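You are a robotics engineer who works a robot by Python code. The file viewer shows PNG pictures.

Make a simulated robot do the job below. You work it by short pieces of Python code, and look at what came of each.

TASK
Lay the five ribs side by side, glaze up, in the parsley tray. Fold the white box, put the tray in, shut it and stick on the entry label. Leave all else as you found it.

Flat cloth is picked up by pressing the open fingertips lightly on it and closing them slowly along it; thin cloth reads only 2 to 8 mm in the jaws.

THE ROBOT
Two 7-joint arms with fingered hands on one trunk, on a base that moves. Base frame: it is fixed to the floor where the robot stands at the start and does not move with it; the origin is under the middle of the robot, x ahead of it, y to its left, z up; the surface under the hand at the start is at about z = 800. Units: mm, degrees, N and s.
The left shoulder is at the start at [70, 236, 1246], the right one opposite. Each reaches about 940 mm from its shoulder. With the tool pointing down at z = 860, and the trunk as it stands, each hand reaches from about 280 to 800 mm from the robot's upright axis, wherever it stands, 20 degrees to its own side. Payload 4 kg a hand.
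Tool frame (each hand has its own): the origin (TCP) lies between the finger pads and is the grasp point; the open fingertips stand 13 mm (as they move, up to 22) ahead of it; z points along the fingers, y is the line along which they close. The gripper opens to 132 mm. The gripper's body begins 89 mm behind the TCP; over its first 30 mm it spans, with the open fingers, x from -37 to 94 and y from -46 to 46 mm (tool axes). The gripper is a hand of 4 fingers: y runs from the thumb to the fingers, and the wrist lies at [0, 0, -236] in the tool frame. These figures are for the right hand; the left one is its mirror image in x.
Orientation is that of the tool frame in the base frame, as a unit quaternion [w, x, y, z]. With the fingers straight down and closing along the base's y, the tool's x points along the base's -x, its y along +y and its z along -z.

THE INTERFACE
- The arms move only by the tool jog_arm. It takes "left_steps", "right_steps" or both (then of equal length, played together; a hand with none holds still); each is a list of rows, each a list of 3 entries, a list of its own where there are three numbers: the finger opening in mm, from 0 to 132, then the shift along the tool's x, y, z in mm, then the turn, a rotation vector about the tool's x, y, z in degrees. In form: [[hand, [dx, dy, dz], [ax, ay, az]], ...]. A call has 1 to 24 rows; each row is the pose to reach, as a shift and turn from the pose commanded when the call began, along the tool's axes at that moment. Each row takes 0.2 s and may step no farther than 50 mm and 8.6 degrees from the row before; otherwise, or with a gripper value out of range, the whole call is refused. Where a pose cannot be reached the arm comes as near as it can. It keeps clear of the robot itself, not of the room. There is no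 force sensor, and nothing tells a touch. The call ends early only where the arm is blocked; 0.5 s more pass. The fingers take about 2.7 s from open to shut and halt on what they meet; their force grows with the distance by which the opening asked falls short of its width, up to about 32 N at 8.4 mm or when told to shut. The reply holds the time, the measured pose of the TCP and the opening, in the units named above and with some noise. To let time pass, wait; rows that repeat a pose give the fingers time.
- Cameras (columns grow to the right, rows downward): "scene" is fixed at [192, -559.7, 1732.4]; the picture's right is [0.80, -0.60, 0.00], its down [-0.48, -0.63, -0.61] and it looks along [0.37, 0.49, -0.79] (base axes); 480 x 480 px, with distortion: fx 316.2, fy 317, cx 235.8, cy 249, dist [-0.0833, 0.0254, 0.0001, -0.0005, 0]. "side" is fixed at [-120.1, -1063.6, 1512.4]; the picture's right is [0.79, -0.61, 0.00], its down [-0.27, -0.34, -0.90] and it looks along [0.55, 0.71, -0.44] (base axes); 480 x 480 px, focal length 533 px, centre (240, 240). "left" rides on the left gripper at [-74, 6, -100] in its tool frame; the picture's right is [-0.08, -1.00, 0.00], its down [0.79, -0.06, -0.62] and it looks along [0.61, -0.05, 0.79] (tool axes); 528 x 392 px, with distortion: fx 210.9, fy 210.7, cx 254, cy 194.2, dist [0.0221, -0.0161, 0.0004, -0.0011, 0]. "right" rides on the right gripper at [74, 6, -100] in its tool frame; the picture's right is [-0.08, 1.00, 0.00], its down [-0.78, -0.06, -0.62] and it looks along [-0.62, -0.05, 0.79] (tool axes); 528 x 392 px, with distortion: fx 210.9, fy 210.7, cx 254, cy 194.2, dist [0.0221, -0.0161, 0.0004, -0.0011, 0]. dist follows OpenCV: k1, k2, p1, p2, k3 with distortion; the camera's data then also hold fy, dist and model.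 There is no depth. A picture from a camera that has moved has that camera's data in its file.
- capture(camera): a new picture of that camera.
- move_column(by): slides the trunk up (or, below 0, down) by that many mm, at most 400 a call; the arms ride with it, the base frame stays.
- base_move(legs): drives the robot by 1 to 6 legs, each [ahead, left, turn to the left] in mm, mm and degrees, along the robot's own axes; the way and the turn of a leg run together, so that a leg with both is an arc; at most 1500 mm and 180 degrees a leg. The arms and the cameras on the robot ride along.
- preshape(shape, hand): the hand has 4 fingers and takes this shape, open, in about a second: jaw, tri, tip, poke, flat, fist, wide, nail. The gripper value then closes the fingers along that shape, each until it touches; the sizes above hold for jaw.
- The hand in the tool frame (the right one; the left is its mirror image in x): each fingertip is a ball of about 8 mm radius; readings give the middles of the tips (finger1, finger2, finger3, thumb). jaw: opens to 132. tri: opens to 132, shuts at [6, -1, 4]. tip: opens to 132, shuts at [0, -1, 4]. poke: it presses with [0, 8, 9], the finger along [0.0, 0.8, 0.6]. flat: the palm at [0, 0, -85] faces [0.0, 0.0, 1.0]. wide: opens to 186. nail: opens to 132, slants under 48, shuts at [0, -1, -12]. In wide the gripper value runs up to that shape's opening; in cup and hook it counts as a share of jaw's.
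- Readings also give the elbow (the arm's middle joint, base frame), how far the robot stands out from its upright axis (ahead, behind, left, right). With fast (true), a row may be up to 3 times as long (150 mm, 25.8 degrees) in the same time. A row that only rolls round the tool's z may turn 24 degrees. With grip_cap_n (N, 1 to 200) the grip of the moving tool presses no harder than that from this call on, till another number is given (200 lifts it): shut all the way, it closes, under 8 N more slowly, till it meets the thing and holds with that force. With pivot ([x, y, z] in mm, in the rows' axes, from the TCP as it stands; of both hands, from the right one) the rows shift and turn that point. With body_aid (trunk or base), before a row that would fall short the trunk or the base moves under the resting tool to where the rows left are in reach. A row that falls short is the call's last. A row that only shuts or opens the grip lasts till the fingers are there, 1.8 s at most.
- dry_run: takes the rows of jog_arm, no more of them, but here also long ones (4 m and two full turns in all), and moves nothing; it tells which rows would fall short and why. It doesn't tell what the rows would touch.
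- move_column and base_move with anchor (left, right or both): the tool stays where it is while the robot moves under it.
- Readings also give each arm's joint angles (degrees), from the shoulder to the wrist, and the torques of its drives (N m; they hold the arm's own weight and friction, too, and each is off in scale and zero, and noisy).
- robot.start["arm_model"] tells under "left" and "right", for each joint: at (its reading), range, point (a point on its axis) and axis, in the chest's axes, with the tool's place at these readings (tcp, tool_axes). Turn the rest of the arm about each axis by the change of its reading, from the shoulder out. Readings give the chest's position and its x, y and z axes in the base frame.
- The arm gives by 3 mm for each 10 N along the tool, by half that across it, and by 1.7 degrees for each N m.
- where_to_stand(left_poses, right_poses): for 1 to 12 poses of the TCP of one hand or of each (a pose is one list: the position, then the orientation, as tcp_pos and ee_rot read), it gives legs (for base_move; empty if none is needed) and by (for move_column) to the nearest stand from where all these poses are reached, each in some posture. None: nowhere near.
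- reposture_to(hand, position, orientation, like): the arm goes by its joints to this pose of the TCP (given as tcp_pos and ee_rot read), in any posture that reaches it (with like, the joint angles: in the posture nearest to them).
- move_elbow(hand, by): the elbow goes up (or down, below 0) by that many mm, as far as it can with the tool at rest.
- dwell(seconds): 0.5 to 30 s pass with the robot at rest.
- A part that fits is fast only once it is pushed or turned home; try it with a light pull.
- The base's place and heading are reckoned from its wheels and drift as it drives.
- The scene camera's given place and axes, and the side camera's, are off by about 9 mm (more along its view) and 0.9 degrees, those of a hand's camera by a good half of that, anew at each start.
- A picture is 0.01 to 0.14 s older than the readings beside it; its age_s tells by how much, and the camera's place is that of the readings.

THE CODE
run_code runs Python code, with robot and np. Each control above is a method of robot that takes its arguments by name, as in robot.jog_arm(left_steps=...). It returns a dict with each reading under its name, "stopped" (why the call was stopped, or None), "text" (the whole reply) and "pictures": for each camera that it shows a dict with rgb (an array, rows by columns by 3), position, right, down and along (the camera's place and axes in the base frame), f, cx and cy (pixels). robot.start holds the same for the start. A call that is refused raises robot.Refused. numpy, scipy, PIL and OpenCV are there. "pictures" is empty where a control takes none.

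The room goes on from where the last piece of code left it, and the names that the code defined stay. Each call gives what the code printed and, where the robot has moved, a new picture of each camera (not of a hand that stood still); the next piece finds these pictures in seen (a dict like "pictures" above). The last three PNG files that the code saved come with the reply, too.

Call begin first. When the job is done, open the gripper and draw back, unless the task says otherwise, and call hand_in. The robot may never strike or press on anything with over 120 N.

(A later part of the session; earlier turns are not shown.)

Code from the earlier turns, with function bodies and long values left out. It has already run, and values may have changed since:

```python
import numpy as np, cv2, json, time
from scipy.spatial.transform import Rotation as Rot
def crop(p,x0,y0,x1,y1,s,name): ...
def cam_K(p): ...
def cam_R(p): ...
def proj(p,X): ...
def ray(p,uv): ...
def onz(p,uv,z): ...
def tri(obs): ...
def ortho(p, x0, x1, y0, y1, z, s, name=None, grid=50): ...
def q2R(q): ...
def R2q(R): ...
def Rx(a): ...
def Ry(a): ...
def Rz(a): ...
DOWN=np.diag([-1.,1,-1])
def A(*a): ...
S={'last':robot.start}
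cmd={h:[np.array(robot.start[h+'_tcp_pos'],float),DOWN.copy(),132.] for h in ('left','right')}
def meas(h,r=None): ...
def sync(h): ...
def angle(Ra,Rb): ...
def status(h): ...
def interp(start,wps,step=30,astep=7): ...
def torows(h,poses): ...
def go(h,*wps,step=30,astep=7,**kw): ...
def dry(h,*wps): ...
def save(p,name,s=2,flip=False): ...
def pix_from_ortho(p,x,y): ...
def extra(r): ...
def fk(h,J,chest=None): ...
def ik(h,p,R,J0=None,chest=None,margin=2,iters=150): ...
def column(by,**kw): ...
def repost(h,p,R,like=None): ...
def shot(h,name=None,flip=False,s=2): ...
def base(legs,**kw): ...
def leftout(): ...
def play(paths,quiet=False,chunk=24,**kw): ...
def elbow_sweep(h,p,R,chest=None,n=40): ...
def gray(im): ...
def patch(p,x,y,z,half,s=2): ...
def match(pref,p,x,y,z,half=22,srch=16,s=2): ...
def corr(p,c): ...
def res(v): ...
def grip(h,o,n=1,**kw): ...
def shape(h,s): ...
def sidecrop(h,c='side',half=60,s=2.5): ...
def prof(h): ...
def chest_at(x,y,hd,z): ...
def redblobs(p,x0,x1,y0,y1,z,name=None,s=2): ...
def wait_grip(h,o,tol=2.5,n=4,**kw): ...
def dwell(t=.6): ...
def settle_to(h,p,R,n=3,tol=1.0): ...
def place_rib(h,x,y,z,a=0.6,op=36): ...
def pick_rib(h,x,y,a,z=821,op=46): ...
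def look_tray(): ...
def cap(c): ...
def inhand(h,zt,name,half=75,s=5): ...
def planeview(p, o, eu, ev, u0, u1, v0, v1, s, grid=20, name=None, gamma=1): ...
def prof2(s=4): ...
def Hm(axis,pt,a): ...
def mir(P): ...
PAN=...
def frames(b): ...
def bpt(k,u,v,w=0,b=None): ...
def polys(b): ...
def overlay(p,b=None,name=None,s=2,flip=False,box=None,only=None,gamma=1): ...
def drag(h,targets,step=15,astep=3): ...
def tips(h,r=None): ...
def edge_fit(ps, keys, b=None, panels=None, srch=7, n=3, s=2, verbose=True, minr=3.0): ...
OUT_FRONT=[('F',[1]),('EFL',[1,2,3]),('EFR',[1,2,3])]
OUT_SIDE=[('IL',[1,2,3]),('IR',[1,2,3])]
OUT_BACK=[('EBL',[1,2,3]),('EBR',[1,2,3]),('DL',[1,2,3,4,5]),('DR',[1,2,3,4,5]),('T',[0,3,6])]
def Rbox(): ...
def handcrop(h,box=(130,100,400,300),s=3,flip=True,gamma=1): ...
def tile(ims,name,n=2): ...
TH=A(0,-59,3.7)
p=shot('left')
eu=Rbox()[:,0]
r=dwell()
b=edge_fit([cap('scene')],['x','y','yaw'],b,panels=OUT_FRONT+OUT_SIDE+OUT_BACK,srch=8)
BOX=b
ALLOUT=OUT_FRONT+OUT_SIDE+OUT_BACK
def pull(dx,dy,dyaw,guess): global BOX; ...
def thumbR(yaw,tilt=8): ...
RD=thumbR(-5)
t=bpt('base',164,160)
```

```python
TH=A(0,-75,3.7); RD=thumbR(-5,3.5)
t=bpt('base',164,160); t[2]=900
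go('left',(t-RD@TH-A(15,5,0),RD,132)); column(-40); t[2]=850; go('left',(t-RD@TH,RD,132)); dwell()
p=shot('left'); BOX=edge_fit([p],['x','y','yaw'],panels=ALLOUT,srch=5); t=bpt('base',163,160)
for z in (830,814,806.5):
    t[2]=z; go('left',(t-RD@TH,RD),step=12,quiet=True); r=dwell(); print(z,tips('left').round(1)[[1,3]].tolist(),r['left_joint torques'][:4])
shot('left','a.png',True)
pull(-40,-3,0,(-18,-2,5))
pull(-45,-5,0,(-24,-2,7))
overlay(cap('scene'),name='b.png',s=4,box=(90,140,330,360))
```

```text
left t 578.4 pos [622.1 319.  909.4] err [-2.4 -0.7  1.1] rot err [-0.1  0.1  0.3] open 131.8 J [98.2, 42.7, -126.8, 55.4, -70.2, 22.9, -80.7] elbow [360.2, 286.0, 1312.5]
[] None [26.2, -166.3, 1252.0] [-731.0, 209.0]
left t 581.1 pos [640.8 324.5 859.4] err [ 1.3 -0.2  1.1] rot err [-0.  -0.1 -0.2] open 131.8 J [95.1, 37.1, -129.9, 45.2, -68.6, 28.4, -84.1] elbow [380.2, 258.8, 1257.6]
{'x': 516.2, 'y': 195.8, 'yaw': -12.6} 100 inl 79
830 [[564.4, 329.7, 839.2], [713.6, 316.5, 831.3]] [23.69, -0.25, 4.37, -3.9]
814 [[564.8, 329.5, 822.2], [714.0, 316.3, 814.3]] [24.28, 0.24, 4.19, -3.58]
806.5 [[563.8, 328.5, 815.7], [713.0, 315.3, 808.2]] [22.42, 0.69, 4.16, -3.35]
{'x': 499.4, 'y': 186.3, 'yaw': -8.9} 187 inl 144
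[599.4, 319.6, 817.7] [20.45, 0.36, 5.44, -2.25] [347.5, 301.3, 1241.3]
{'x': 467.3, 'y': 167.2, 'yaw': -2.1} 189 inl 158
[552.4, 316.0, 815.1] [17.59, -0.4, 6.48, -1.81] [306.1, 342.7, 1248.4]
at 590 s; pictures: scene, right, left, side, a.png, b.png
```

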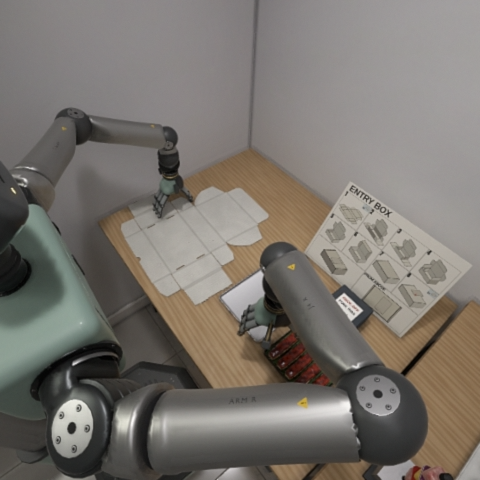

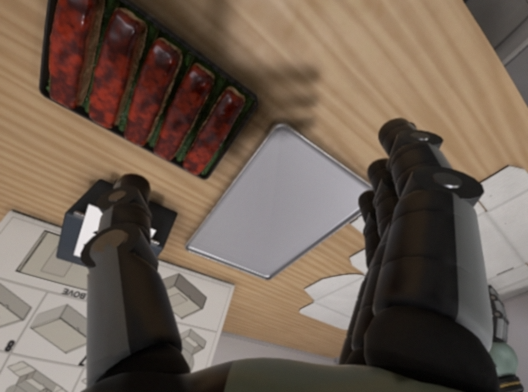

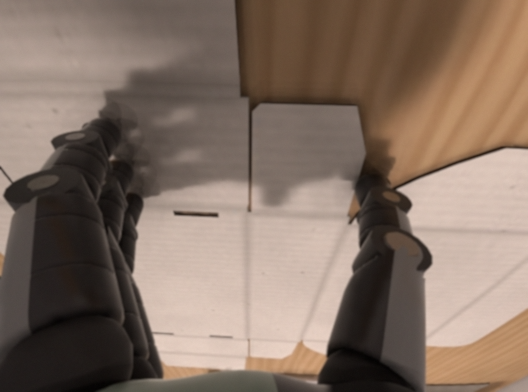

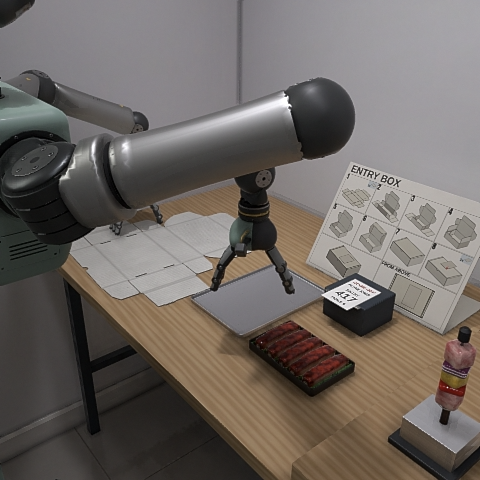

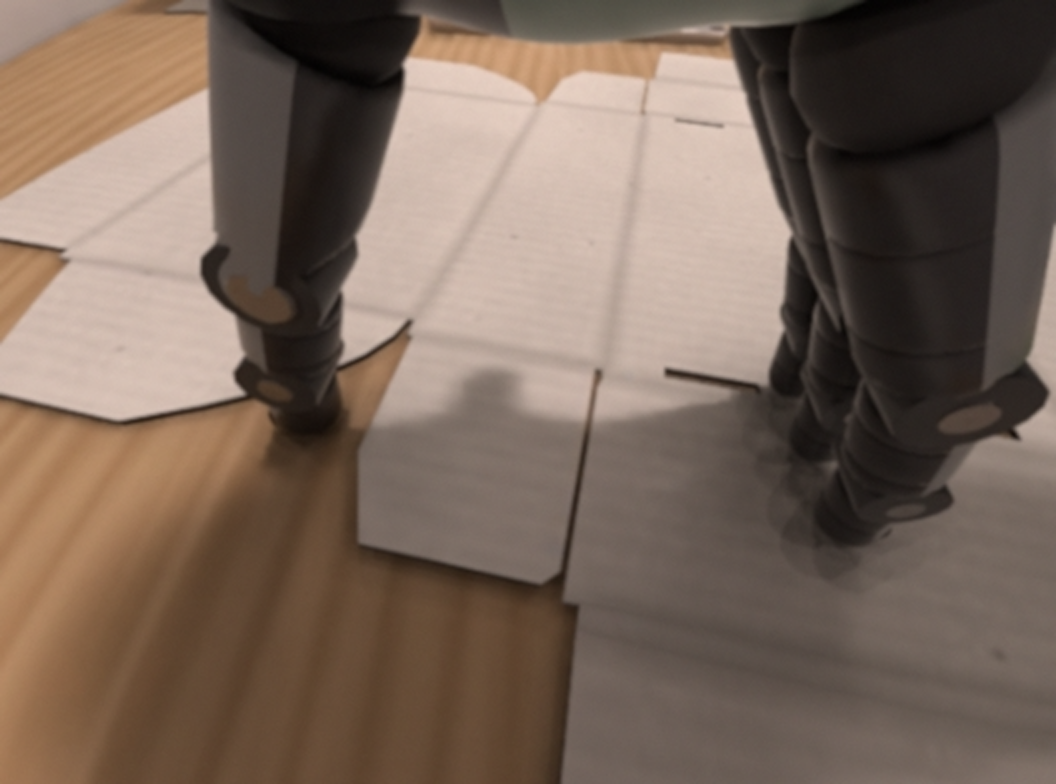

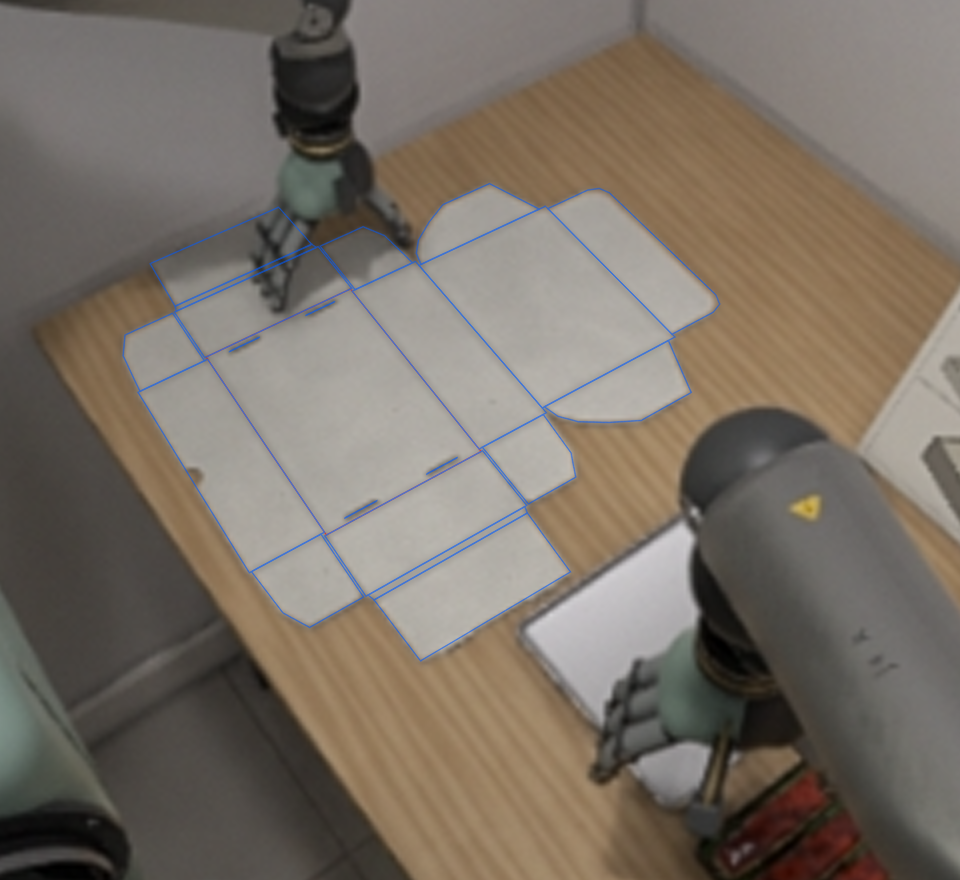

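```python
go('left',(cmd['left'][0]+A(5,0,15),None),step=6,quiet=True); go('left',(cmd['left'][0]+A(40,0,30),None),quiet=True)
RD=thumbR(0,3.5)
tl=bpt('base',291+14,146+5); tl[2]=845; print(tl)
go('left',(tl-RD@TH,RD,132))
tr=bpt('base',163,-160); tr[2]=900; print(tr)
go('right',(A(470,-200,960),Rz(70)@DOWN,132),(tr-RD@TH,RD,132)); dwell()
pl=shot('left'); pr=shot('right'); BOX=edge_fit([pl,pr],['x','y','yaw'],panels=ALLOUT,srch=5)
tl=bpt('base',291+14,146+5); tr=bpt('base',163,-160)
def both(pl,pr,step=30,astep=7,**kw):
    a=interp(cmd['left'],[pl],step,astep); b=interp(cmd['right'],[pr],step,astep); n=max(len(a),len(b))
    def lin(c,w):
        p1=c[0] if w[0] is None else np.array(w[0],float); R1=c[1] if len(w)<2 or w[1] is None else w[1]; o=c[2] if len(w)<3 or w[2] is None else w[2]
        rv=Rot.from_matrix(c[1].T@R1).as_rotvec(); return [(c[0]+(p1-c[0])*i/n,c[1]@Rot.from_rotvec(rv*i/n).as_matrix(),o) for i in range(1,n+1)]
    return play({'left':lin(cmd['left'],pl),'right':lin(cmd['right'],pr)},**kw)
for z in (830,814,806.5):
    tl[2]=z;tr[2]=z; both((tl-RD@TH,RD),(tr-RD@TH,RD),step=12,quiet=True); r=dwell(); print(z,tips('left').round(1)[3].tolist(),r['left_joint torques'][:1],tips('right').round(1)[3].tolist(),r['right_joint torques'][:1])
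```

```text
[777.53328072 306.99653563 845.        ]
NOTE ['left hand out of reach, approached as far as the arm can: row 1 (row 1: joint 3 at its end (1 is at the shoulder); short by 26.0 mm and 1.0 degrees)']
STOPPED None
left t 594.8 pos [680.8 308.2 856.5] err [-22.1   1.2   3.2] rot err [ 0.1  0.2 -1.5] open 131.7 J [87.7, 21.8, -145.1, 20.3, -65.4, 50.3, -82.0] elbow [415.4, 182.5, 1211.1]
Traceback (most recent call last):
  File "code66", line 5, in <module>
    go('left',(tl-RD@TH,RD,132))
    ~~^^^^^^^^^^^^^^^^^^^^^^^^^^
  File "code3", line 47, in go
    def go(h,*wps,step=30,astep=7,**kw): return play({h:interp(cmd[h],wps,step,astep)},**kw)
                                                ~~~~^^^^^^^^^^^^^^^^^^^^^^^^^^^^^^^^^^^^^^^^
  File "code11", line 30, in play
    raise RuntimeError('stopped')
RuntimeError: stopped
at 595 s; pictures: scene, left, side
```

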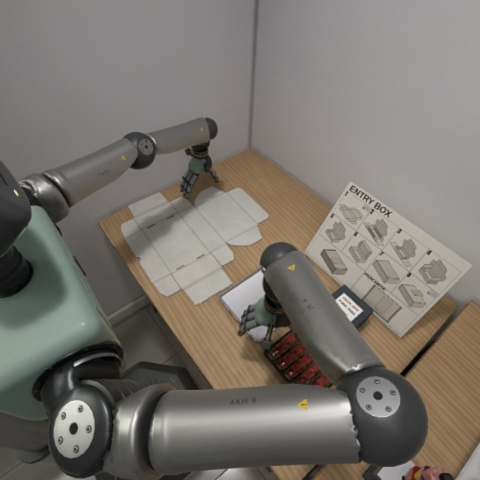

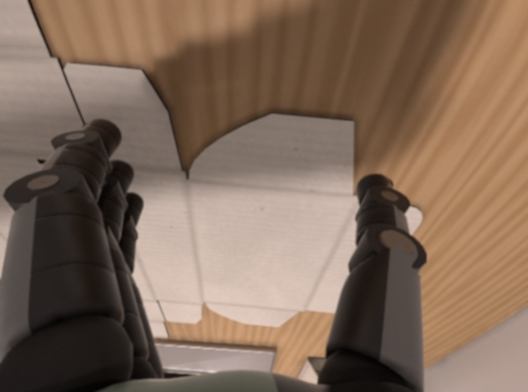

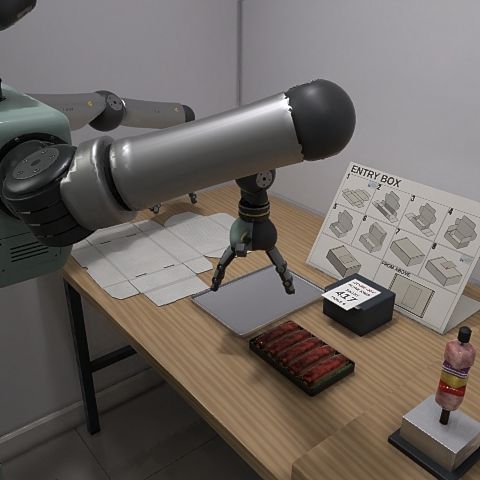

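```python
def both(pl,pr,step=30,astep=7,**kw):
    a=interp(cmd['left'],[pl],step,astep); b=interp(cmd['right'],[pr],step,astep); n=max(len(a),len(b))
    def lin(c,w):
        p1=c[0] if w[0] is None else np.array(w[0],float); R1=c[1] if len(w)<2 or w[1] is None else w[1]; o=c[2] if len(w)<3 or w[2] is None else w[2]
        rv=Rot.from_matrix(c[1].T@R1).as_rotvec(); return [(c[0]+(p1-c[0])*i/n,c[1]@Rot.from_rotvec(rv*i/n).as_matrix(),o) for i in range(1,n+1)]
    return play({'left':lin(cmd['left'],pl),'right':lin(cmd['right'],pr)},**kw)
tl=bpt('base',162,158); tl[2]=850
go('left',(tl-RD@TH,RD,132))
tr=bpt('base',163,-160); tr[2]=880; print(tr)
go('right',(A(470,-200,960),Rz(70)@DOWN,132),(tr-RD@TH,RD,132)); dwell()
pl=shot('left'); pr=shot('right'); BOX=edge_fit([pl,pr],['x','y','yaw'],panels=ALLOUT,srch=5)
tl=bpt('base',162,158); tr=bpt('base',162,-158)
for z in (830,814,806.5):
    tl[2]=z;tr[2]=z; both((tl-RD@TH,RD),(tr-RD@TH,RD),step=12,quiet=True); r=dwell(); print(z,tips('left').round(1)[3].tolist(),r['left_joint torques'][:1],tips('right').round(1)[3].tolist(),r['right_joint torques'][:1])
both((cmd['left'][0]+A(-52,0,0),),(cmd['right'][0]+A(-42,0,0),),step=7)
BOX['x']-=42; BOX['yaw']+=1.8; BOX=edge_fit([cap('scene')],['x','y','yaw'],panels=ALLOUT,srch=7)
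```

```text
left t 597.0 pos [556.7 318.3 855.6] err [-3.5 -0.9 -2.7] rot err [-0.2 -0.2  0.3] open 131.7 J [93.9, 57.3, -112.7, 73.9, -74.9, 8.4, -72.8] elbow [303.1, 347.3, 1251.9]
[624.33544959   1.35716556 880.        ]
NOTE ['right hand out of reach, approached as far as the arm can: row 14 (row 14: joint 2 at its end (1 is at the shoulder); short by 10.0 mm and 1.0 degrees)']
STOPPED None
right t 601.2 pos [550.7  -7.5 891. ] err [ 1.  -8.9  2.7] rot err [ 0.1 -0.2 -1. ] open 132.2 J [93.8, -22.1, -109.4, 46.7, -77.9, 19.7, -19.1] elbow [401.4, -242.7, 1255.7]
Traceback (most recent call last):
  File "code67", line 11, in <module>
    go('right',(A(470,-200,960),Rz(70)@DOWN,132),(tr-RD@TH,RD,132)); dwell()
    ~~^^^^^^^^^^^^^^^^^^^^^^^^^^^^^^^^^^^^^^^^^^^^^^^^^^^^^^^^^^^^^
  File "code3", line 47, in go
    def go(h,*wps,step=30,astep=7,**kw): return play({h:interp(cmd[h],wps,step,astep)},**kw)
                                                ~~~~^^^^^^^^^^^^^^^^^^^^^^^^^^^^^^^^^^^^^^^^
  File "code11", line 30, in play
    raise RuntimeError('stopped')
RuntimeError: stopped
at 601 s; pictures: scene, right, left, side
```

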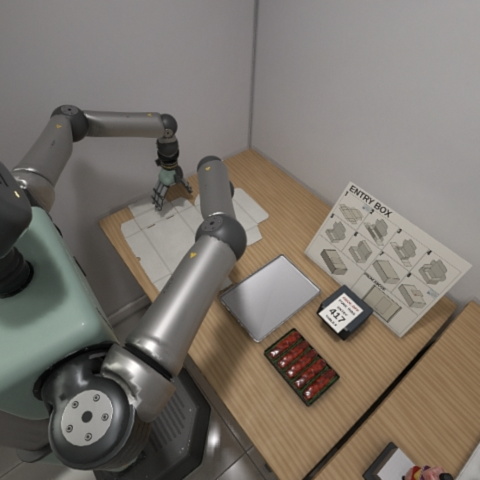

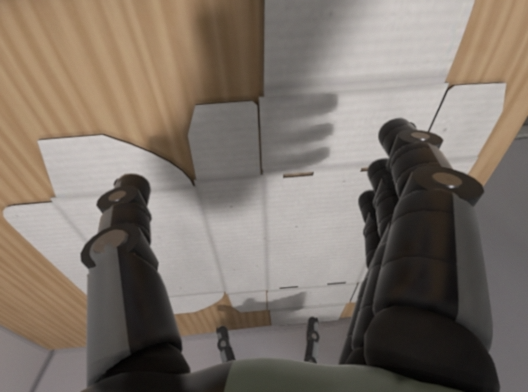

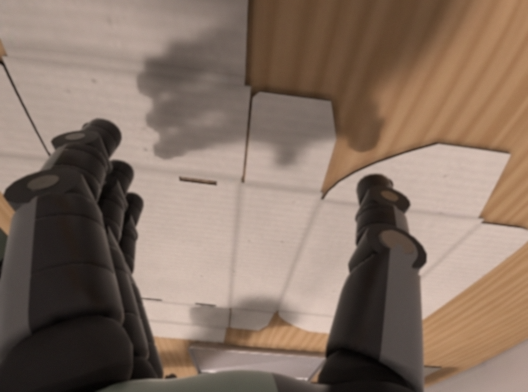

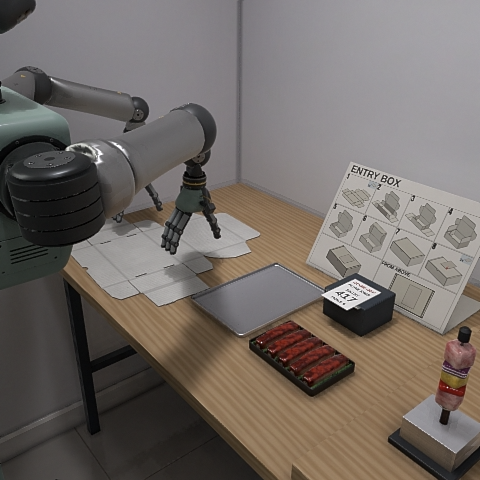

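```python
tr=bpt('base',89,-235); tr[2]=860; print(tr)
go('right',(tr-RD@TH,RD,132)); dwell()
pl=shot('left'); pr=shot('right'); BOX=edge_fit([pl,pr],['x','y','yaw'],panels=ALLOUT,srch=5)
tl=bpt('base',162,158); tr=bpt('base',89,-235)
for z in (830,814,806.5):
    tl[2]=z;tr[2]=z; both((tl-RD@TH,RD),(tr-RD@TH,RD),step=12,quiet=True); r=dwell(); print(z,tips('left').round(1)[3].tolist(),r['left_joint torques'][:1],tips('right').round(1)[3].tolist(),r['right_joint torques'][:1])
both((cmd['left'][0]+A(-52,0,0),),(cmd['right'][0]+A(-42,0,0),),step=7)
BOX['x']-=42; BOX['yaw']+=1.5; BOX=edge_fit([cap('scene')],['x','y','yaw'],panels=ALLOUT,srch=7)
```

```text
[547.66121943 -70.90667346 860.        ]
right t 602.6 pos [471.5 -73.3 867.1] err [-1.5 -2.4 -1.2] rot err [ 0.2 -0.3 -0. ] open 132.2 J [97.8, -5.0, -110.8, 86.9, -68.5, 11.9, 2.3] elbow [429.9, -343.9, 1278.1]
{'x': 466.5, 'y': 166.9, 'yaw': -2.1} 230 inl 79
830 [633.2, 317.1, 828.7] [19.26] [545.3, -72.6, 827.2] [18.62]
814 [634.1, 318.5, 812.5] [19.89] [545.2, -73.0, 812.1] [19.51]
806.5 [634.8, 317.1, 807.8] [17.53] [545.3, -71.8, 808.0] [17.15]
left t 610.3 pos [508.5 317.3 815.7] err [ 0.9 -1.5  0.9] rot err [-0.2 -0.7  0.3] open 131.7 J [93.7, 64.8, -116.3, 86.3, -69.6, 4.0, -68.1] elbow [264.4, 374.3, 1242.0]
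right t 610.3 pos [431.1 -72.1 813.6] err [ 1.  -0.9 -1.2] rot err [ 0.3 -1.1  0.2] open 131.3 J [91.7, -6.0, -113.0, 91.0, -66.2, 3.5, 7.0] elbow [433.5, -336.2, 1238.4]
{'x': 425.7, 'y': 163.5, 'yaw': -1.3} 186 inl 123
at 610 s; pictures: scene, right, left, side
```

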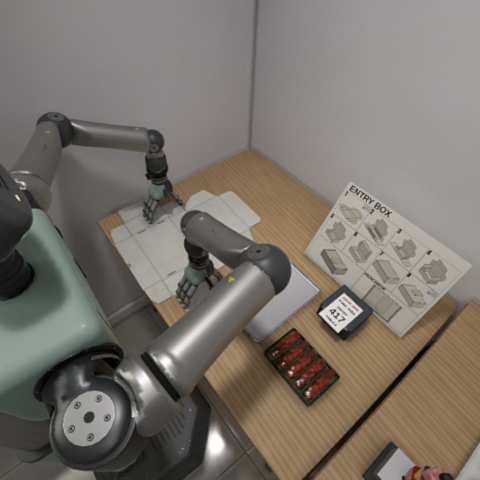

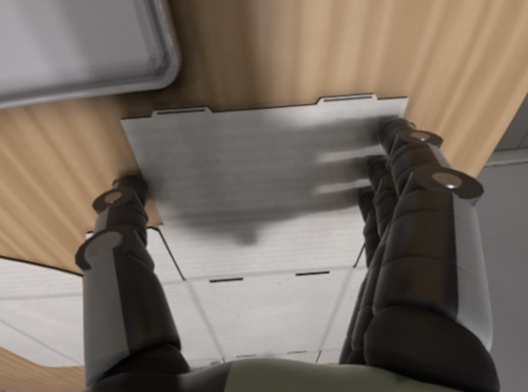

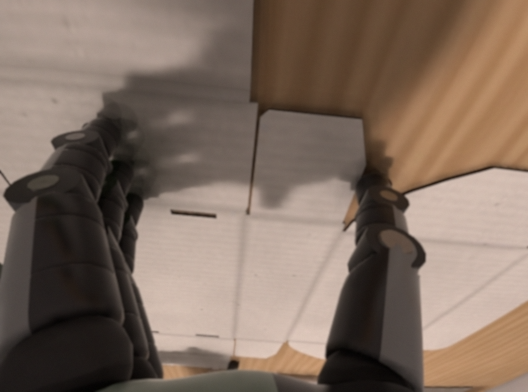

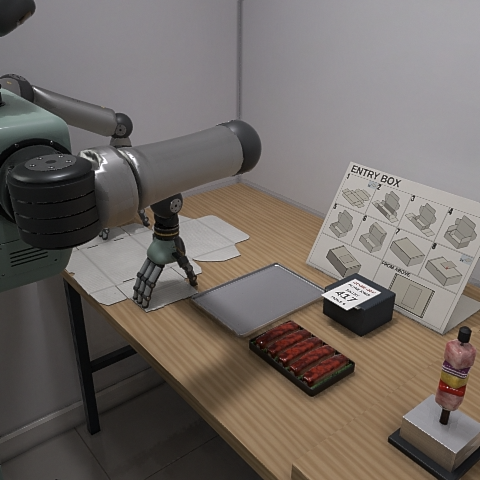

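```python
go('left',(cmd['left'][0]+A(5,0,15),None),step=6,quiet=True); go('left',(cmd['left'][0]+A(40,0,20),None),quiet=True)
tl=bpt('base',293+13,140+4); tl[2]=835; print(tl)
go('left',(tl-RD@TH,RD,132),quiet=True)
for z in (814,806.5):
    tl[2]=z; go('left',(tl-RD@TH,RD),step=12,quiet=True); r=dwell(); print(z,tips('left').round(1)[3].tolist(),r['left_joint torques'][:1])
go('left',(cmd['left'][0]+A(-15,0,0),None),step=5,quiet=True)
both((cmd['left'][0]+A(-66,0,0),),(cmd['right'][0]+A(-60,0,0),),step=7)
BOX['x']-=63; BOX['yaw']+=2; BOX=edge_fit([cap('scene')],['x','y','yaw'],panels=OUT_SIDE+OUT_BACK,srch=7)
```

```text
[734.82190221 300.71611998 835.        ]
814 [734.9, 300.3, 812.1] [24.68]
806.5 [736.0, 301.2, 807.6] [22.73]
left t 622.5 pos [578.  298.9 814.2] err [-1.2 -1.8 -0.6] rot err [-0.2 -1.2  0.2] open 130.5 J [91.7, 52.7, -114.9, 70.8, -70.0, 9.4, -70.6] elbow [320.8, 331.7, 1233.6]
right t 622.5 pos [369.3 -74.  814.8] err [-0.8 -2.8  0. ] rot err [ 0.2 -1.   0.2] open 131.2 J [91.0, -6.3, -111.0, 101.5, -68.0, -1.0, 17.0] elbow [434.4, -335.5, 1228.8]
{'x': 354.6, 'y': 154.2, 'yaw': 0.1} 134 inl 89
at 622 s; pictures: scene, right, left, side
```

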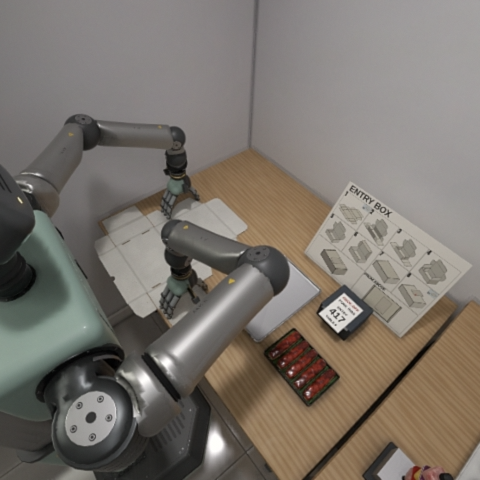

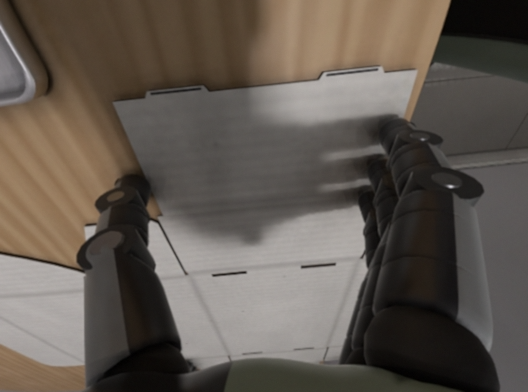

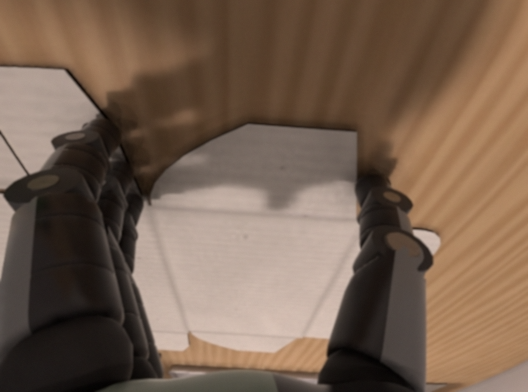

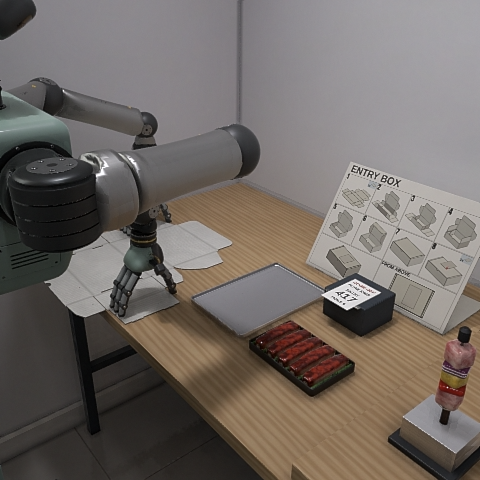

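```python
both((cmd['left'][0]+A(6,0,15),),(cmd['right'][0]+A(6,0,15),),step=6,quiet=True)
both((A(560,200,950),Rz(60)@DOWN),(A(430,-170,950),Rz(90)@DOWN),quiet=True)
column(80)
base([[-120,70,0]])
OP=[4,30,70,120,132,160,186]
FJ={'tip':[(11,5.9),(22.7,4.9),(43,4.7),(68,5.3),(74,5),(88,-4),(102,-13)],'dip':[(25.3,-9.2),(37,-10.4),(53.4,-12.7),(67.7,-16),(70,-16),(78,-22),(87,-28)],'pip':[(39,-40.7),(47,-42.4),(56.3,-46.6),(59.7,-50),(58,-49),(60,-51),(64,-54)],'mcp':[(25,-92)]*7}
TJ={'tip':[(-11.2,4.5),(-25,3.7),(-44.7,3.6),(-70,3.2),(-75.5,4),(-89.7,-5.5),(-102,-17)],'dip':[(-22.2,-13.5),(-33.8,-14.6),(-49.3,-16),(-69.6,-16.4),(-72,-16),(-80,-23),(-88,-31)],'pip':[(-43.4,-41.3),(-52.6,-44.2),(-61,-49.4),(-62.3,-50.6),(-60,-49),(-62,-52),(-66,-56)],'mcp':[(-24,-93)]*7}
def jt(D,k,o): a=np.array(D[k]); return A(0,np.interp(o,OP,a[:,0]),np.interp(o,OP,a[:,1]))
def FT(o): return jt(FJ,'tip',o)
def TT(o): return jt(TJ,'tip',o)
def handspheres(h,o):
    sg=1 if h=='right' else -1; out=[]
    def seg(n,a,b,ra,rb,m):
        for t in np.linspace(0,1,m): out.append((n,a+(b-a)*t,ra+(rb-ra)*t))
    for nm,D,x,k in (('f1',FJ,23*sg,0),('f2',FJ,0,0),('f3',FJ,-23*sg,0),('th',TJ,0,1)):
        J={q:jt(D,q,o)+A(x,0,0) for q in D}
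        out.append((nm+'tip',J['tip'],8+k*.7)); seg(nm+'dist',J['tip']*.7+J['dip']*.3,J['dip'],8+k*.7,8.5+k,3); seg(nm+'mid',J['dip'],J['pip'],8.5+k,10+k,5); seg(nm+'prox',J['pip'],J['mcp'],10+k,11+k,6)
    out+= [('palm',A(0,0,-122),44),('palm',A(0,24,-105),22),('palm',A(0,-24,-105),22),('palm',A(18,20,-102),20),('palm',A(-18,20,-102),20),('cam',A(76*sg,6,-104),19),('cam',A(55*sg,6,-112),9),('lump',A(-50*sg,0,-118),17)]
    seg('wrist',A(0,0,-160),A(0,0,-200),33,33,3); out.append(('wrist',A(0,0,-236),48))
    return [n for n,_,_ in out],np.array([c for _,c,_ in out]),np.array([r for _,_,r in out])
def polydist(L,poly):
    P=np.array(poly,float); q=L[:,:2]; d=np.full(len(q),1e9); ins=np.zeros(len(q),bool)
    for a,b in zip(P,np.roll(P,-1,0)):
        e=b-a; t=np.clip((q-a)@e/(e@e),0,1); d=np.minimum(d,np.linalg.norm(q-a-t[:,None]*e,axis=1))
        if a[1]!=b[1]: ins^=((a[1]>q[:,1])!=(b[1]>q[:,1]))&(q[:,0]<a[0]+(q[:,1]-a[1])*e[0]/e[1])
    d[ins]=0; return np.hypot(d,L[:,2]+1)
def clear(h,p,R,o,b=None,lim=6,other=None,skip=()):
    N,C,r=handspheres(h,o); W=C@R.T+p; T=frames(b or BOX); out={}
    for k in PAN:
        if k in skip: continue
        L=(W-T[k][:3,3])@T[k][:3,:3]; d=polydist(L,PAN[k][3])-r-1; i=d.argmin()
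        if d[i]<lim: out[k]=(N[i],round(d[i],1))
    d=np.hypot(np.maximum(0,278-W[:,1]*.017-W[:,0]),np.maximum(0,W[:,2]-800))-r; i=d.argmin()
    if d[i]<lim: out['table']=(N[i],round(d[i],1))
    d=488-W[:,1]-r; i=d.argmin()
    if d[i]<25: out['wall']=(N[i],round(d[i],1))
    d=np.sqrt(np.maximum(0,np.abs(W[:,0]-605)-145)**2+np.maximum(0,np.abs(W[:,1]+225)-98)**2+np.maximum(0,W[:,2]-811)**2)-r; i=d.argmin()
    if d[i]<lim: out['pan']=(N[i],round(d[i],1))
    if other is not None:
        N2,C2,r2=handspheres('left' if h=='right' else 'right',other[2]); W2=C2@other[1].T+other[0]
        D=np.linalg.norm(W[:,None]-W2[None],axis=2)-r[:,None]-r2[None]; i,j=np.unravel_index(D.argmin(),D.shape)
        if D[i,j]<lim+15: out['hand']=(N[i],N2[j],round(D[i,j],1))
    return {k:tuple(float(x) if not isinstance(x,str) else x for x in v) for k,v in out.items()}
go('left',(A(380,200,950),Rz(0)@DOWN,132)); dwell()
pl=shot('left'); pr=shot('right')
BOX=edge_fit([pl,pr],['x','y','yaw','F'],panels=ALLOUT,srch=6)
overlay(pl,name='a.png'); overlay(pr,name='b.png',flip=True)
```

```text
[] None [25.1, -165.3, 1317.3] [-797.0, 143.0]
[] None [-99.3, -96.0, 0.2] [619.0, 288.0, 581.0, 351.0]
left t 635.4 pos [ 426.4  253.9 1010.8] err [ 1.6  0.  -0.5] rot err [ 0.3 -0.   0.2] open 131.5 J [114.0, 53.3, -122.9, 101.1, -73.9, 11.0, -87.8] elbow [186.9, 404.3, 1392.9]
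Traceback (most recent call last):
  File "code70", line 45, in <module>
    go('left',(A(380,200,950),Rz(0)@DOWN,132)); dwell()
    ~~^^^^^^^^^^^^^^^^^^^^^^^^^^^^^^^^^^^^^^^^
  File "code3", line 47, in go
    def go(h,*wps,step=30,astep=7,**kw): return play({h:interp(cmd[h],wps,step,astep)},**kw)
                                                ~~~~^^^^^^^^^^^^^^^^^^^^^^^^^^^^^^^^^^^^^^^^
  File "code11", line 33, in play
    raise RuntimeError('left elbow near wall')
RuntimeError: left elbow near wall
at 635 s; pictures: scene, right, left, side
```

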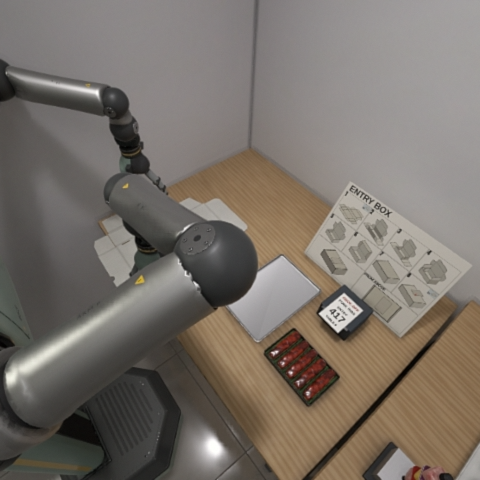

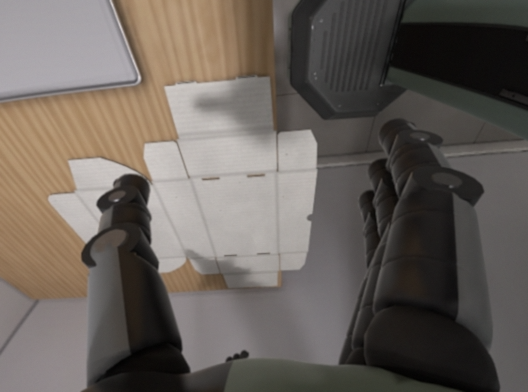

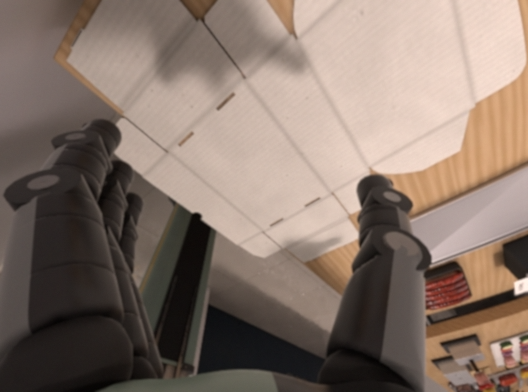

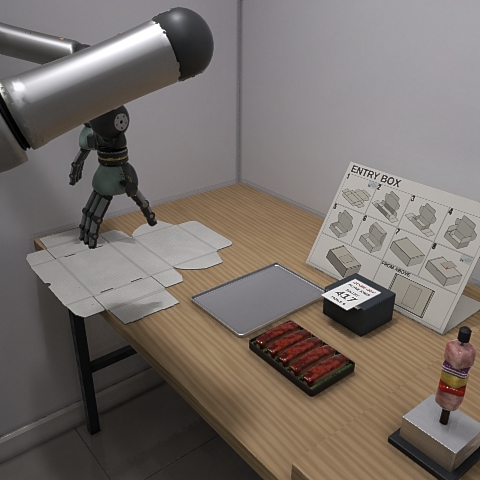

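```python
base([[0,-55,0]])
go('right',(A(330,-220,1000),Rz(90)@DOWN),quiet=True)
go('left',(A(440,200,950),Rz(110)@DOWN,132),(A(440,220,930),Rz(180)@DOWN,132)); dwell()
pl=shot('left'); pr=shot('right')
BOX=edge_fit([pl,pr],['x','y','yaw','F'],panels=ALLOUT,srch=6)
overlay(pl,name='a.png'); overlay(pr,name='b.png',flip=True)
```

```text
[] None [-95.8, -152.7, 0.3] [596.0, 288.0, 579.0, 354.0]
left t 648.9 pos [440.9 219.8 927.6] err [ 0.9 -0.2 -2.4] rot err [ 0.  -0.2  0. ] open 131.5 J [95.0, 54.3, -110.5, 91.4, -73.3, 2.2, 36.9] elbow [197.5, 350.1, 1323.1]
{'x': 355.8, 'y': 154.4, 'yaw': 0.7, 'F': 3.1} 230 inl 150
at 649 s; pictures: scene, right, left, side, a.png, b.png
```

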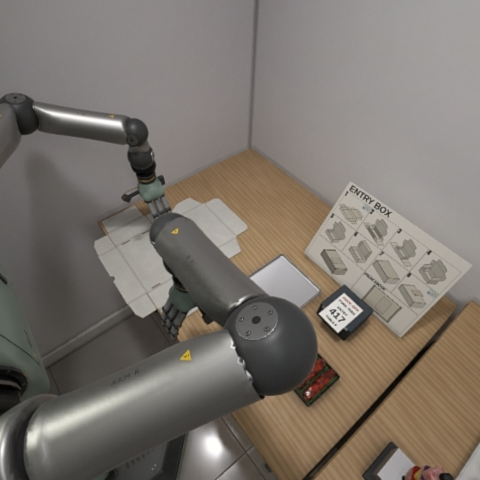

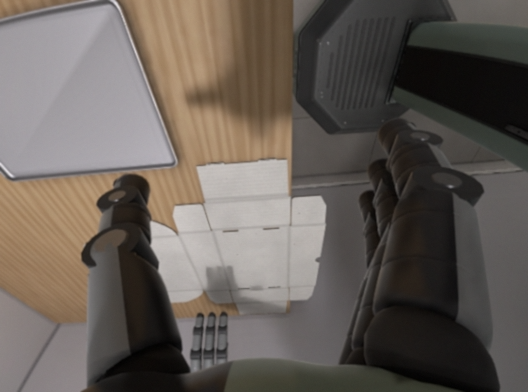

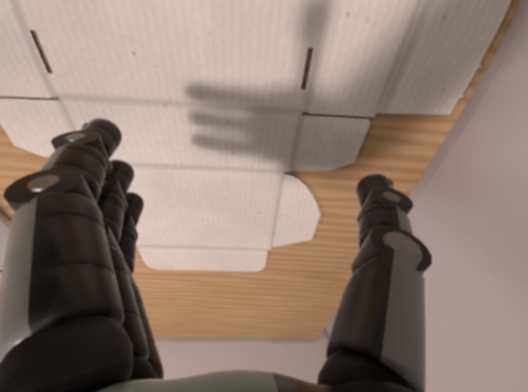

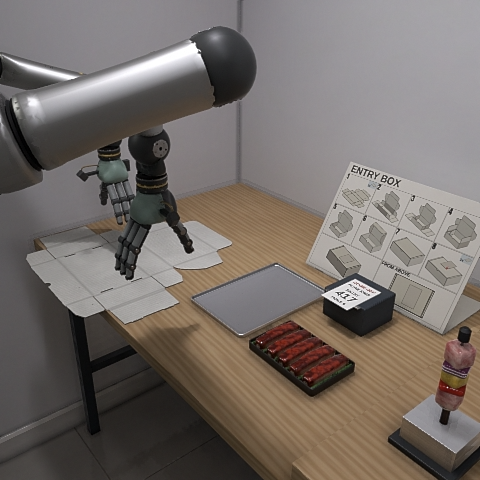

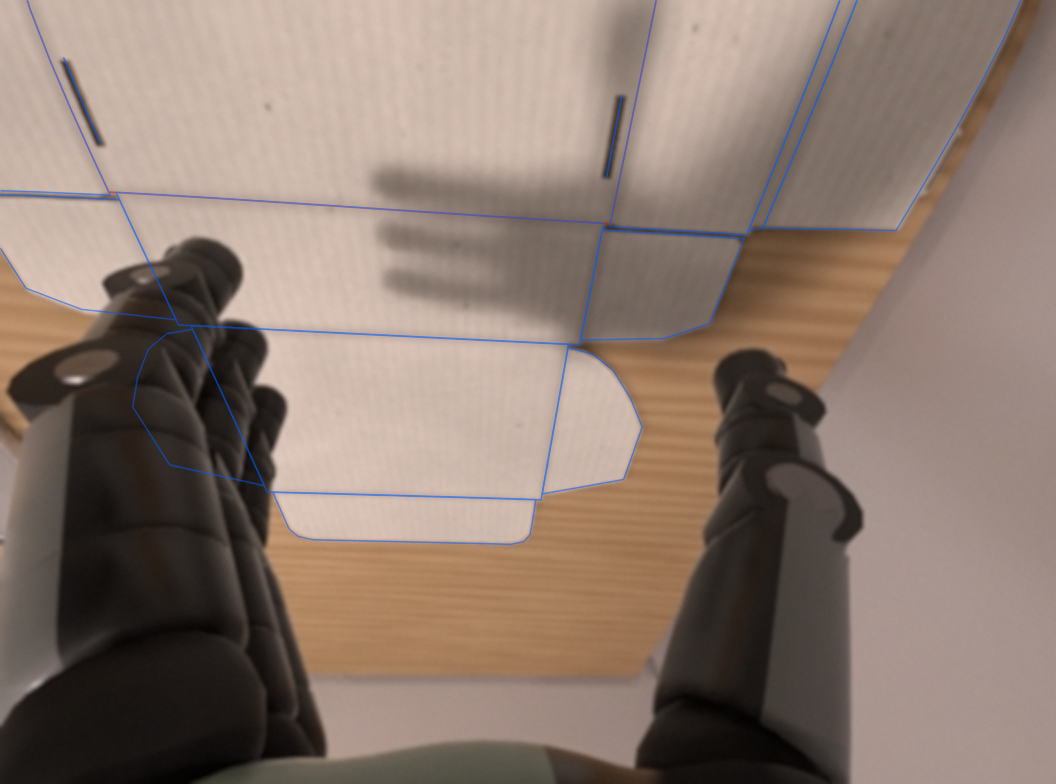

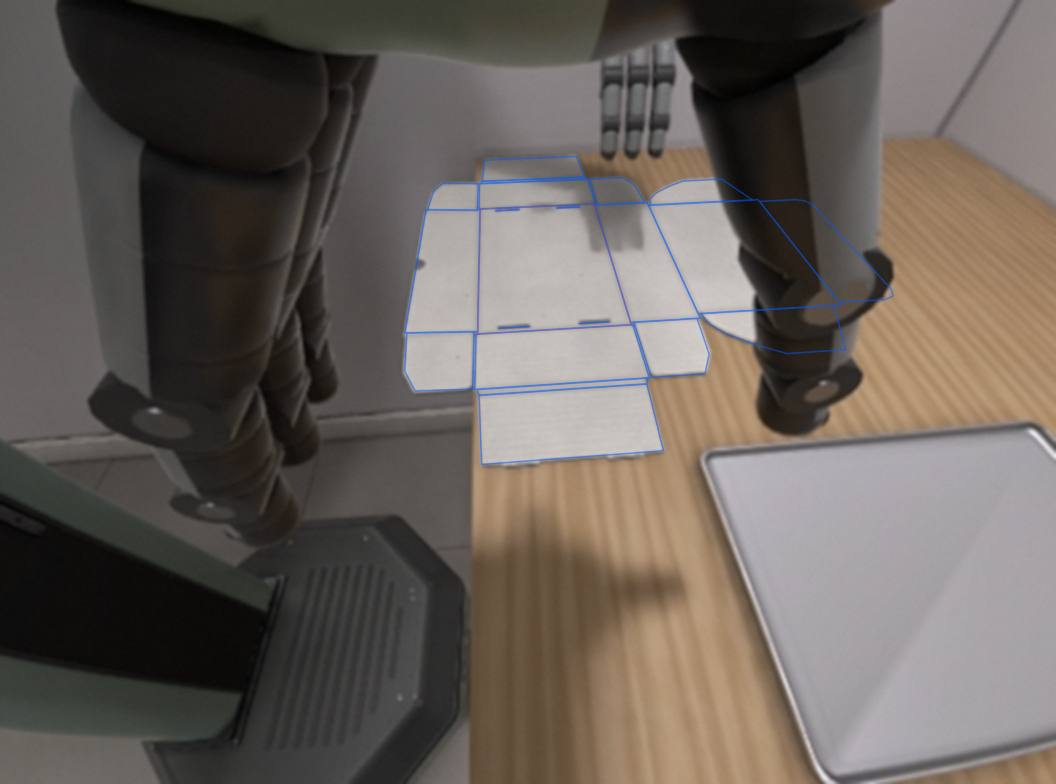

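```python
BOX['F']=0
def front_pose(th,phi,o,v,r=52,b=None):
    bb=dict(b or BOX); bb['F']=th
    c=bpt('F',-79.5-r,v,-2-8,bb)
    R=Rz(bb['yaw'])@Ry(-phi)@Rz(90)@DOWN
    return c-R@FT(o),R,bb
hold=(bpt('base',25,45)+A(0,0,15),Rz(BOX['yaw'])@DOWN,60)
print(ik('left',hold[0],hold[1],[95,50,-110,90,-70,0,-110])[2][3])
for th,phi in [(-12,55),(0,55),(20,50),(40,40),(60,30),(90,10),(110,0),(130,-5)]:
    p,R,bb=front_pose(th,phi,60,-75); J,e,pts=ik('right',p,R)
    print(th,phi,p.round(0),clear('right',p,R,60,bb,other=hold),J.round(0),round(e,3))
```

```text
[ 195.86459998  351.61889066 1279.98372179]
-12 55 [246.  78. 815.] {'F': ('f1dist', -5.1)} [  41.  -21. -113.   75.  -32. -100.  -37.] 0.0
0 55 [243.  78. 825.] {'F': ('f2mid', -1.1)} [  40.  -21. -109.   75.  -40. -102.  -33.] 0.0
20 50 [246.  78. 842.] {'F': ('f2tip', -0.0)} [  34.  -21.  -96.   75.  -65. -105.  -21.] 0.0
40 40 [257.  78. 855.] {'F': ('f1tip', 0.0)} [  28.  -21.  -79.   76.  -77. -106.  -25.] 0.0
60 30 [273.  78. 865.] {'F': ('f1tip', 0.0)} [  65.  -21. -102.   82.  -82.  -51.   10.] 0.155
90 10 [304.  79. 865.] {'F': ('f3tip', -0.0)} [ 68. -21. -93.  68. -82. -30.  -4.] 0.076
110 0 [324.  79. 859.] {'F': ('f1tip', -0.0)} [ 67. -21. -87.  57. -82. -24. -16.] 0.096
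130 -5 [341.  79. 849.] {'F': ('f3tip', -0.0), 'hand': ('lump', 'palm', 20.3)} [ 65. -21. -82.  50. -82. -24. -24.] 0.134
at 649 s; pictures: none, as the robot has not moved
```

```python
base([[30,-80,0]])
RD=thumbR(90+BOX['yaw'],3.5)
t=bpt('base',96,196.5+16); t[2]=860
go('left',(t-RD@TH,RD,132)); dwell(); p=shot('left'); BOX=edge_fit([p],['x','y','yaw'],panels=ALLOUT,srch=6)
t=bpt('base',95,196.5+14)
for z in (830,814,806.5):
    t[2]=z; go('left',(t-RD@TH,RD),step=12,quiet=True); r=dwell(); print(z,tips('left').round(1)[3].tolist(),r['left_joint torques'][:1],r['left_elbow'])
pull(0,-40,0,(0,-33,0))
pull(0,-25,0,(0,-25,0))
overlay(cap('scene'),name='b.png',s=4,box=(80,170,320,390))
```

```text
[] None [-67.6, -233.6, 0.1] [594.0, 288.0, 579.0, 404.0]
left t 653.6 pos [450.2 294.6 869. ] err [0.  1.2 0.7] rot err [-0.2  0.1 -0.1] open 131.5 J [86.9, 62.5, -112.9, 70.5, -64.4, 10.5, 10.3] elbow [189.5, 298.1, 1299.1]
{'x': 356.5, 'y': 153.2, 'yaw': 0.2} 61 inl 43
830 [452.0, 367.4, 831.3] [18.34] [195.5, 293.7, 1282.4]
814 [451.2, 368.0, 814.9] [18.32] [200.7, 285.8, 1276.8]
806.5 [451.7, 367.7, 808.4] [17.54] [202.3, 285.6, 1273.2]
{'x': 353.9, 'y': 127.1, 'yaw': -0.3} 163 inl 122
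[452.6, 251.8, 815.5] [16.47, 2.08, 6.52, 0.27] [200.9, 283.9, 1272.2]
{'x': 351.4, 'y': 102.5, 'yaw': -1.3} 161 inl 115
[452.2, 225.6, 814.8] [16.56, 2.22, 6.39, -0.21] [204.0, 279.2, 1268.5]
at 662 s; pictures: scene, right, left, side, b.png
```

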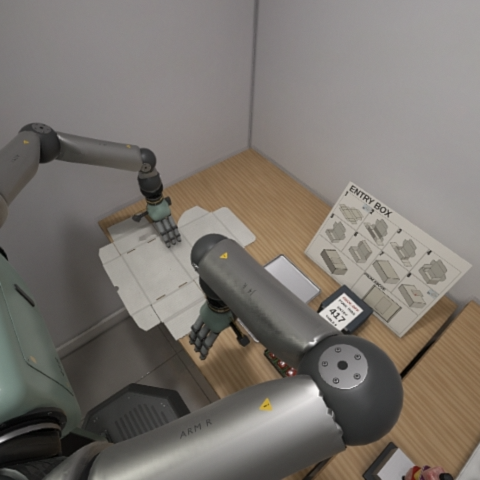

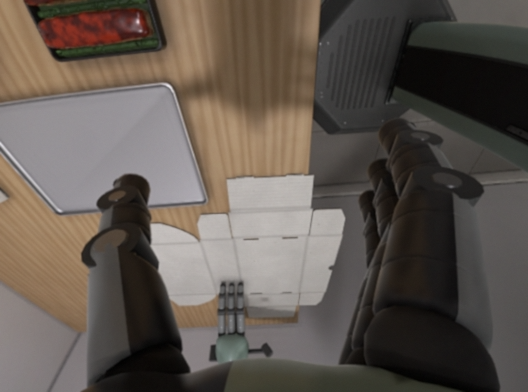

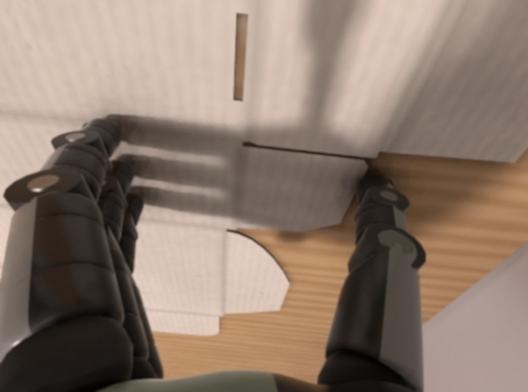

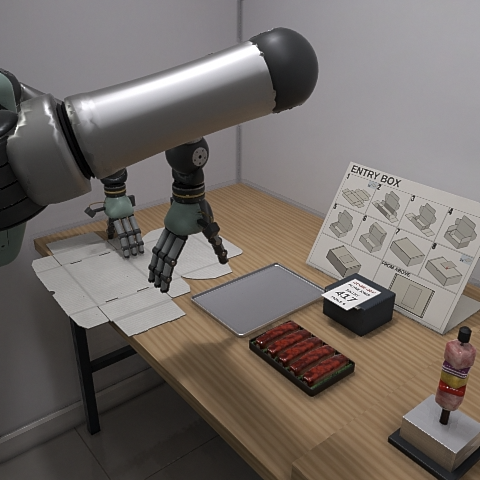

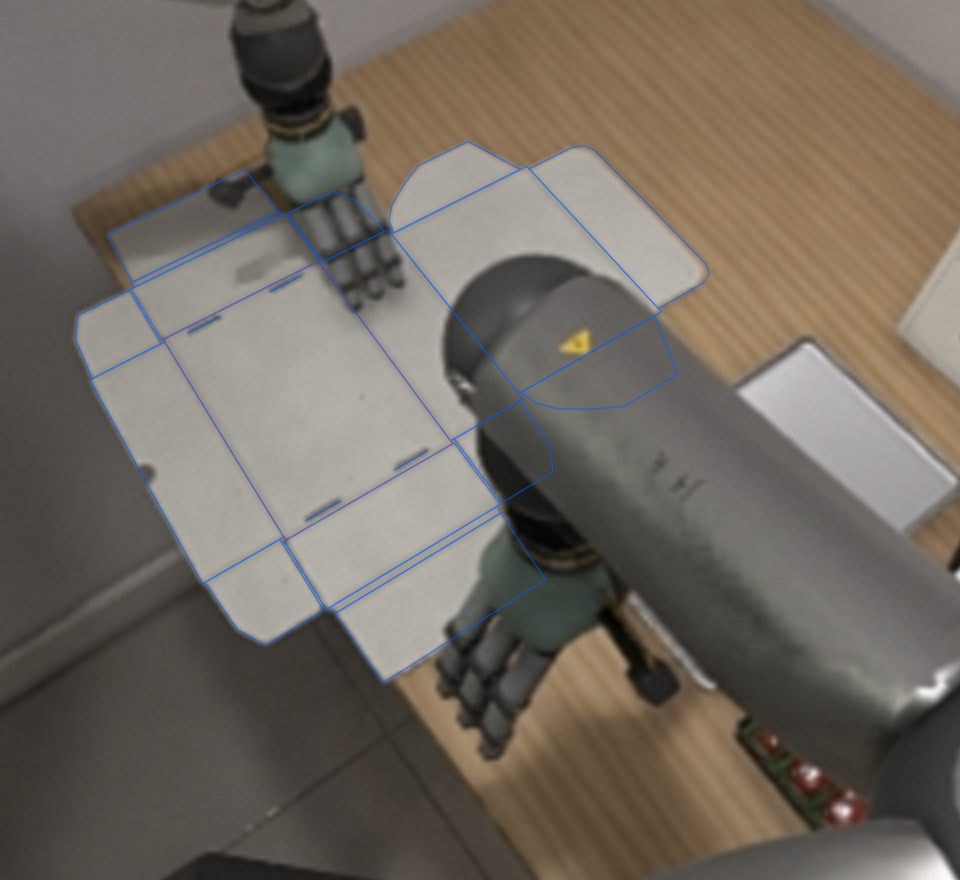

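```python
pull(0,-14,0,(0,-14,0))
go('left',(cmd['left'][0]+A(0,5,15),None),step=6,quiet=True); go('left',(A(390,120,930),Rz(180)@DOWN),(A(390,100,930),Rz(0)@DOWN),quiet=True) if False else go('left',(A(390,110,930),Rz(175)@DOWN),(A(390,100,930),Rz(90)@DOWN),(A(390,100,930),Rz(0)@DOWN),quiet=True)
def path_ik(h,poses,chest=None,J0=None):
    J=np.array(J0 if J0 is not None else S['last'][h+'_joint angles']); worst=0; ey=-1e9; Js=[]
    for p,R in poses:
        J,e,pts=ik(h,p,R,J,chest,margin=4,iters=60); worst=max(worst,e); ey=max(ey,pts[3][1]); Js.append(J)
    return round(worst,3),round(ey),np.array(Js)
plan=[(-8,50),(0,50),(20,45),(40,38),(60,28),(90,10),(110,0),(130,-5)]
poses=[front_pose(th,phi,50,-78)[:2] for th,phi in plan]
hold=(bpt('base',25,42)+A(0,0,15),Rz(BOX['yaw'])@DOWN,60)
for bx,by,z in [(-100,-130,1320),(-100,-130,1400),(-150,-130,1400),(-150,-110,1450),(-100,-110,1450)]:
    ch=chest_at(bx,by,0,z); a=path_ik('right',poses,ch,[60,0,-100,90,-60,-50,-10]); b=path_ik('left',[hold[:2]],ch)
    print(bx,by,z,a[:2],a[2][[0,3,-1]].round(0).tolist(),b[:2])
```

```text
{'x': 349.9, 'y': 91.2, 'yaw': -1.7} 158 inl 117
[452.4, 213.0, 815.2] [16.95, 1.63, 7.49, 0.29] [208.6, 278.0, 1267.3]
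-100 -130 1320 (np.float64(0.001), -231) [[29.0, -10.0, -94.0, 84.0, -73.0, -111.0, -12.0], [21.0, -6.0, -75.0, 95.0, -68.0, -110.0, -37.0], [18.0, -19.0, -42.0, 79.0, 7.0, -109.0, -140.0]] (np.float64(0.0), 325)
-100 -130 1400 (np.float64(0.023), -227) [[39.0, -19.0, -118.0, 68.0, -65.0, -91.0, 2.0], [34.0, -11.0, -94.0, 78.0, -79.0, -93.0, -5.0], [35.0, -19.0, -39.0, 47.0, -80.0, -78.0, -57.0]] (np.float64(0.0), 301)
-150 -130 1400 (np.float64(0.026), -227) [[45.0, -19.0, -120.0, 67.0, -58.0, -83.0, -3.0], [45.0, -12.0, -100.0, 76.0, -72.0, -80.0, -7.0], [49.0, -19.0, -55.0, 33.0, -75.0, -55.0, -57.0]] (np.float64(0.0), 274)
-150 -110 1450 (np.float64(0.001), -209) [[44.0, -19.0, -130.0, 62.0, -42.0, -78.0, -9.0], [48.0, -10.0, -112.0, 74.0, -55.0, -74.0, -12.0], [45.0, -19.0, -49.0, 27.0, -61.0, -59.0, -75.0]] (np.float64(0.0), 260)
-100 -110 1450 (np.float64(0.001), -208) [[40.0, -19.0, -129.0, 64.0, -47.0, -84.0, -5.0], [42.0, -10.0, -110.0, 77.0, -60.0, -82.0, -9.0], [50.0, -14.0, -81.0, 42.0, -73.0, -34.0, -41.0]] (np.float64(0.0), 289)
at 674 s; pictures: scene, left, side
```

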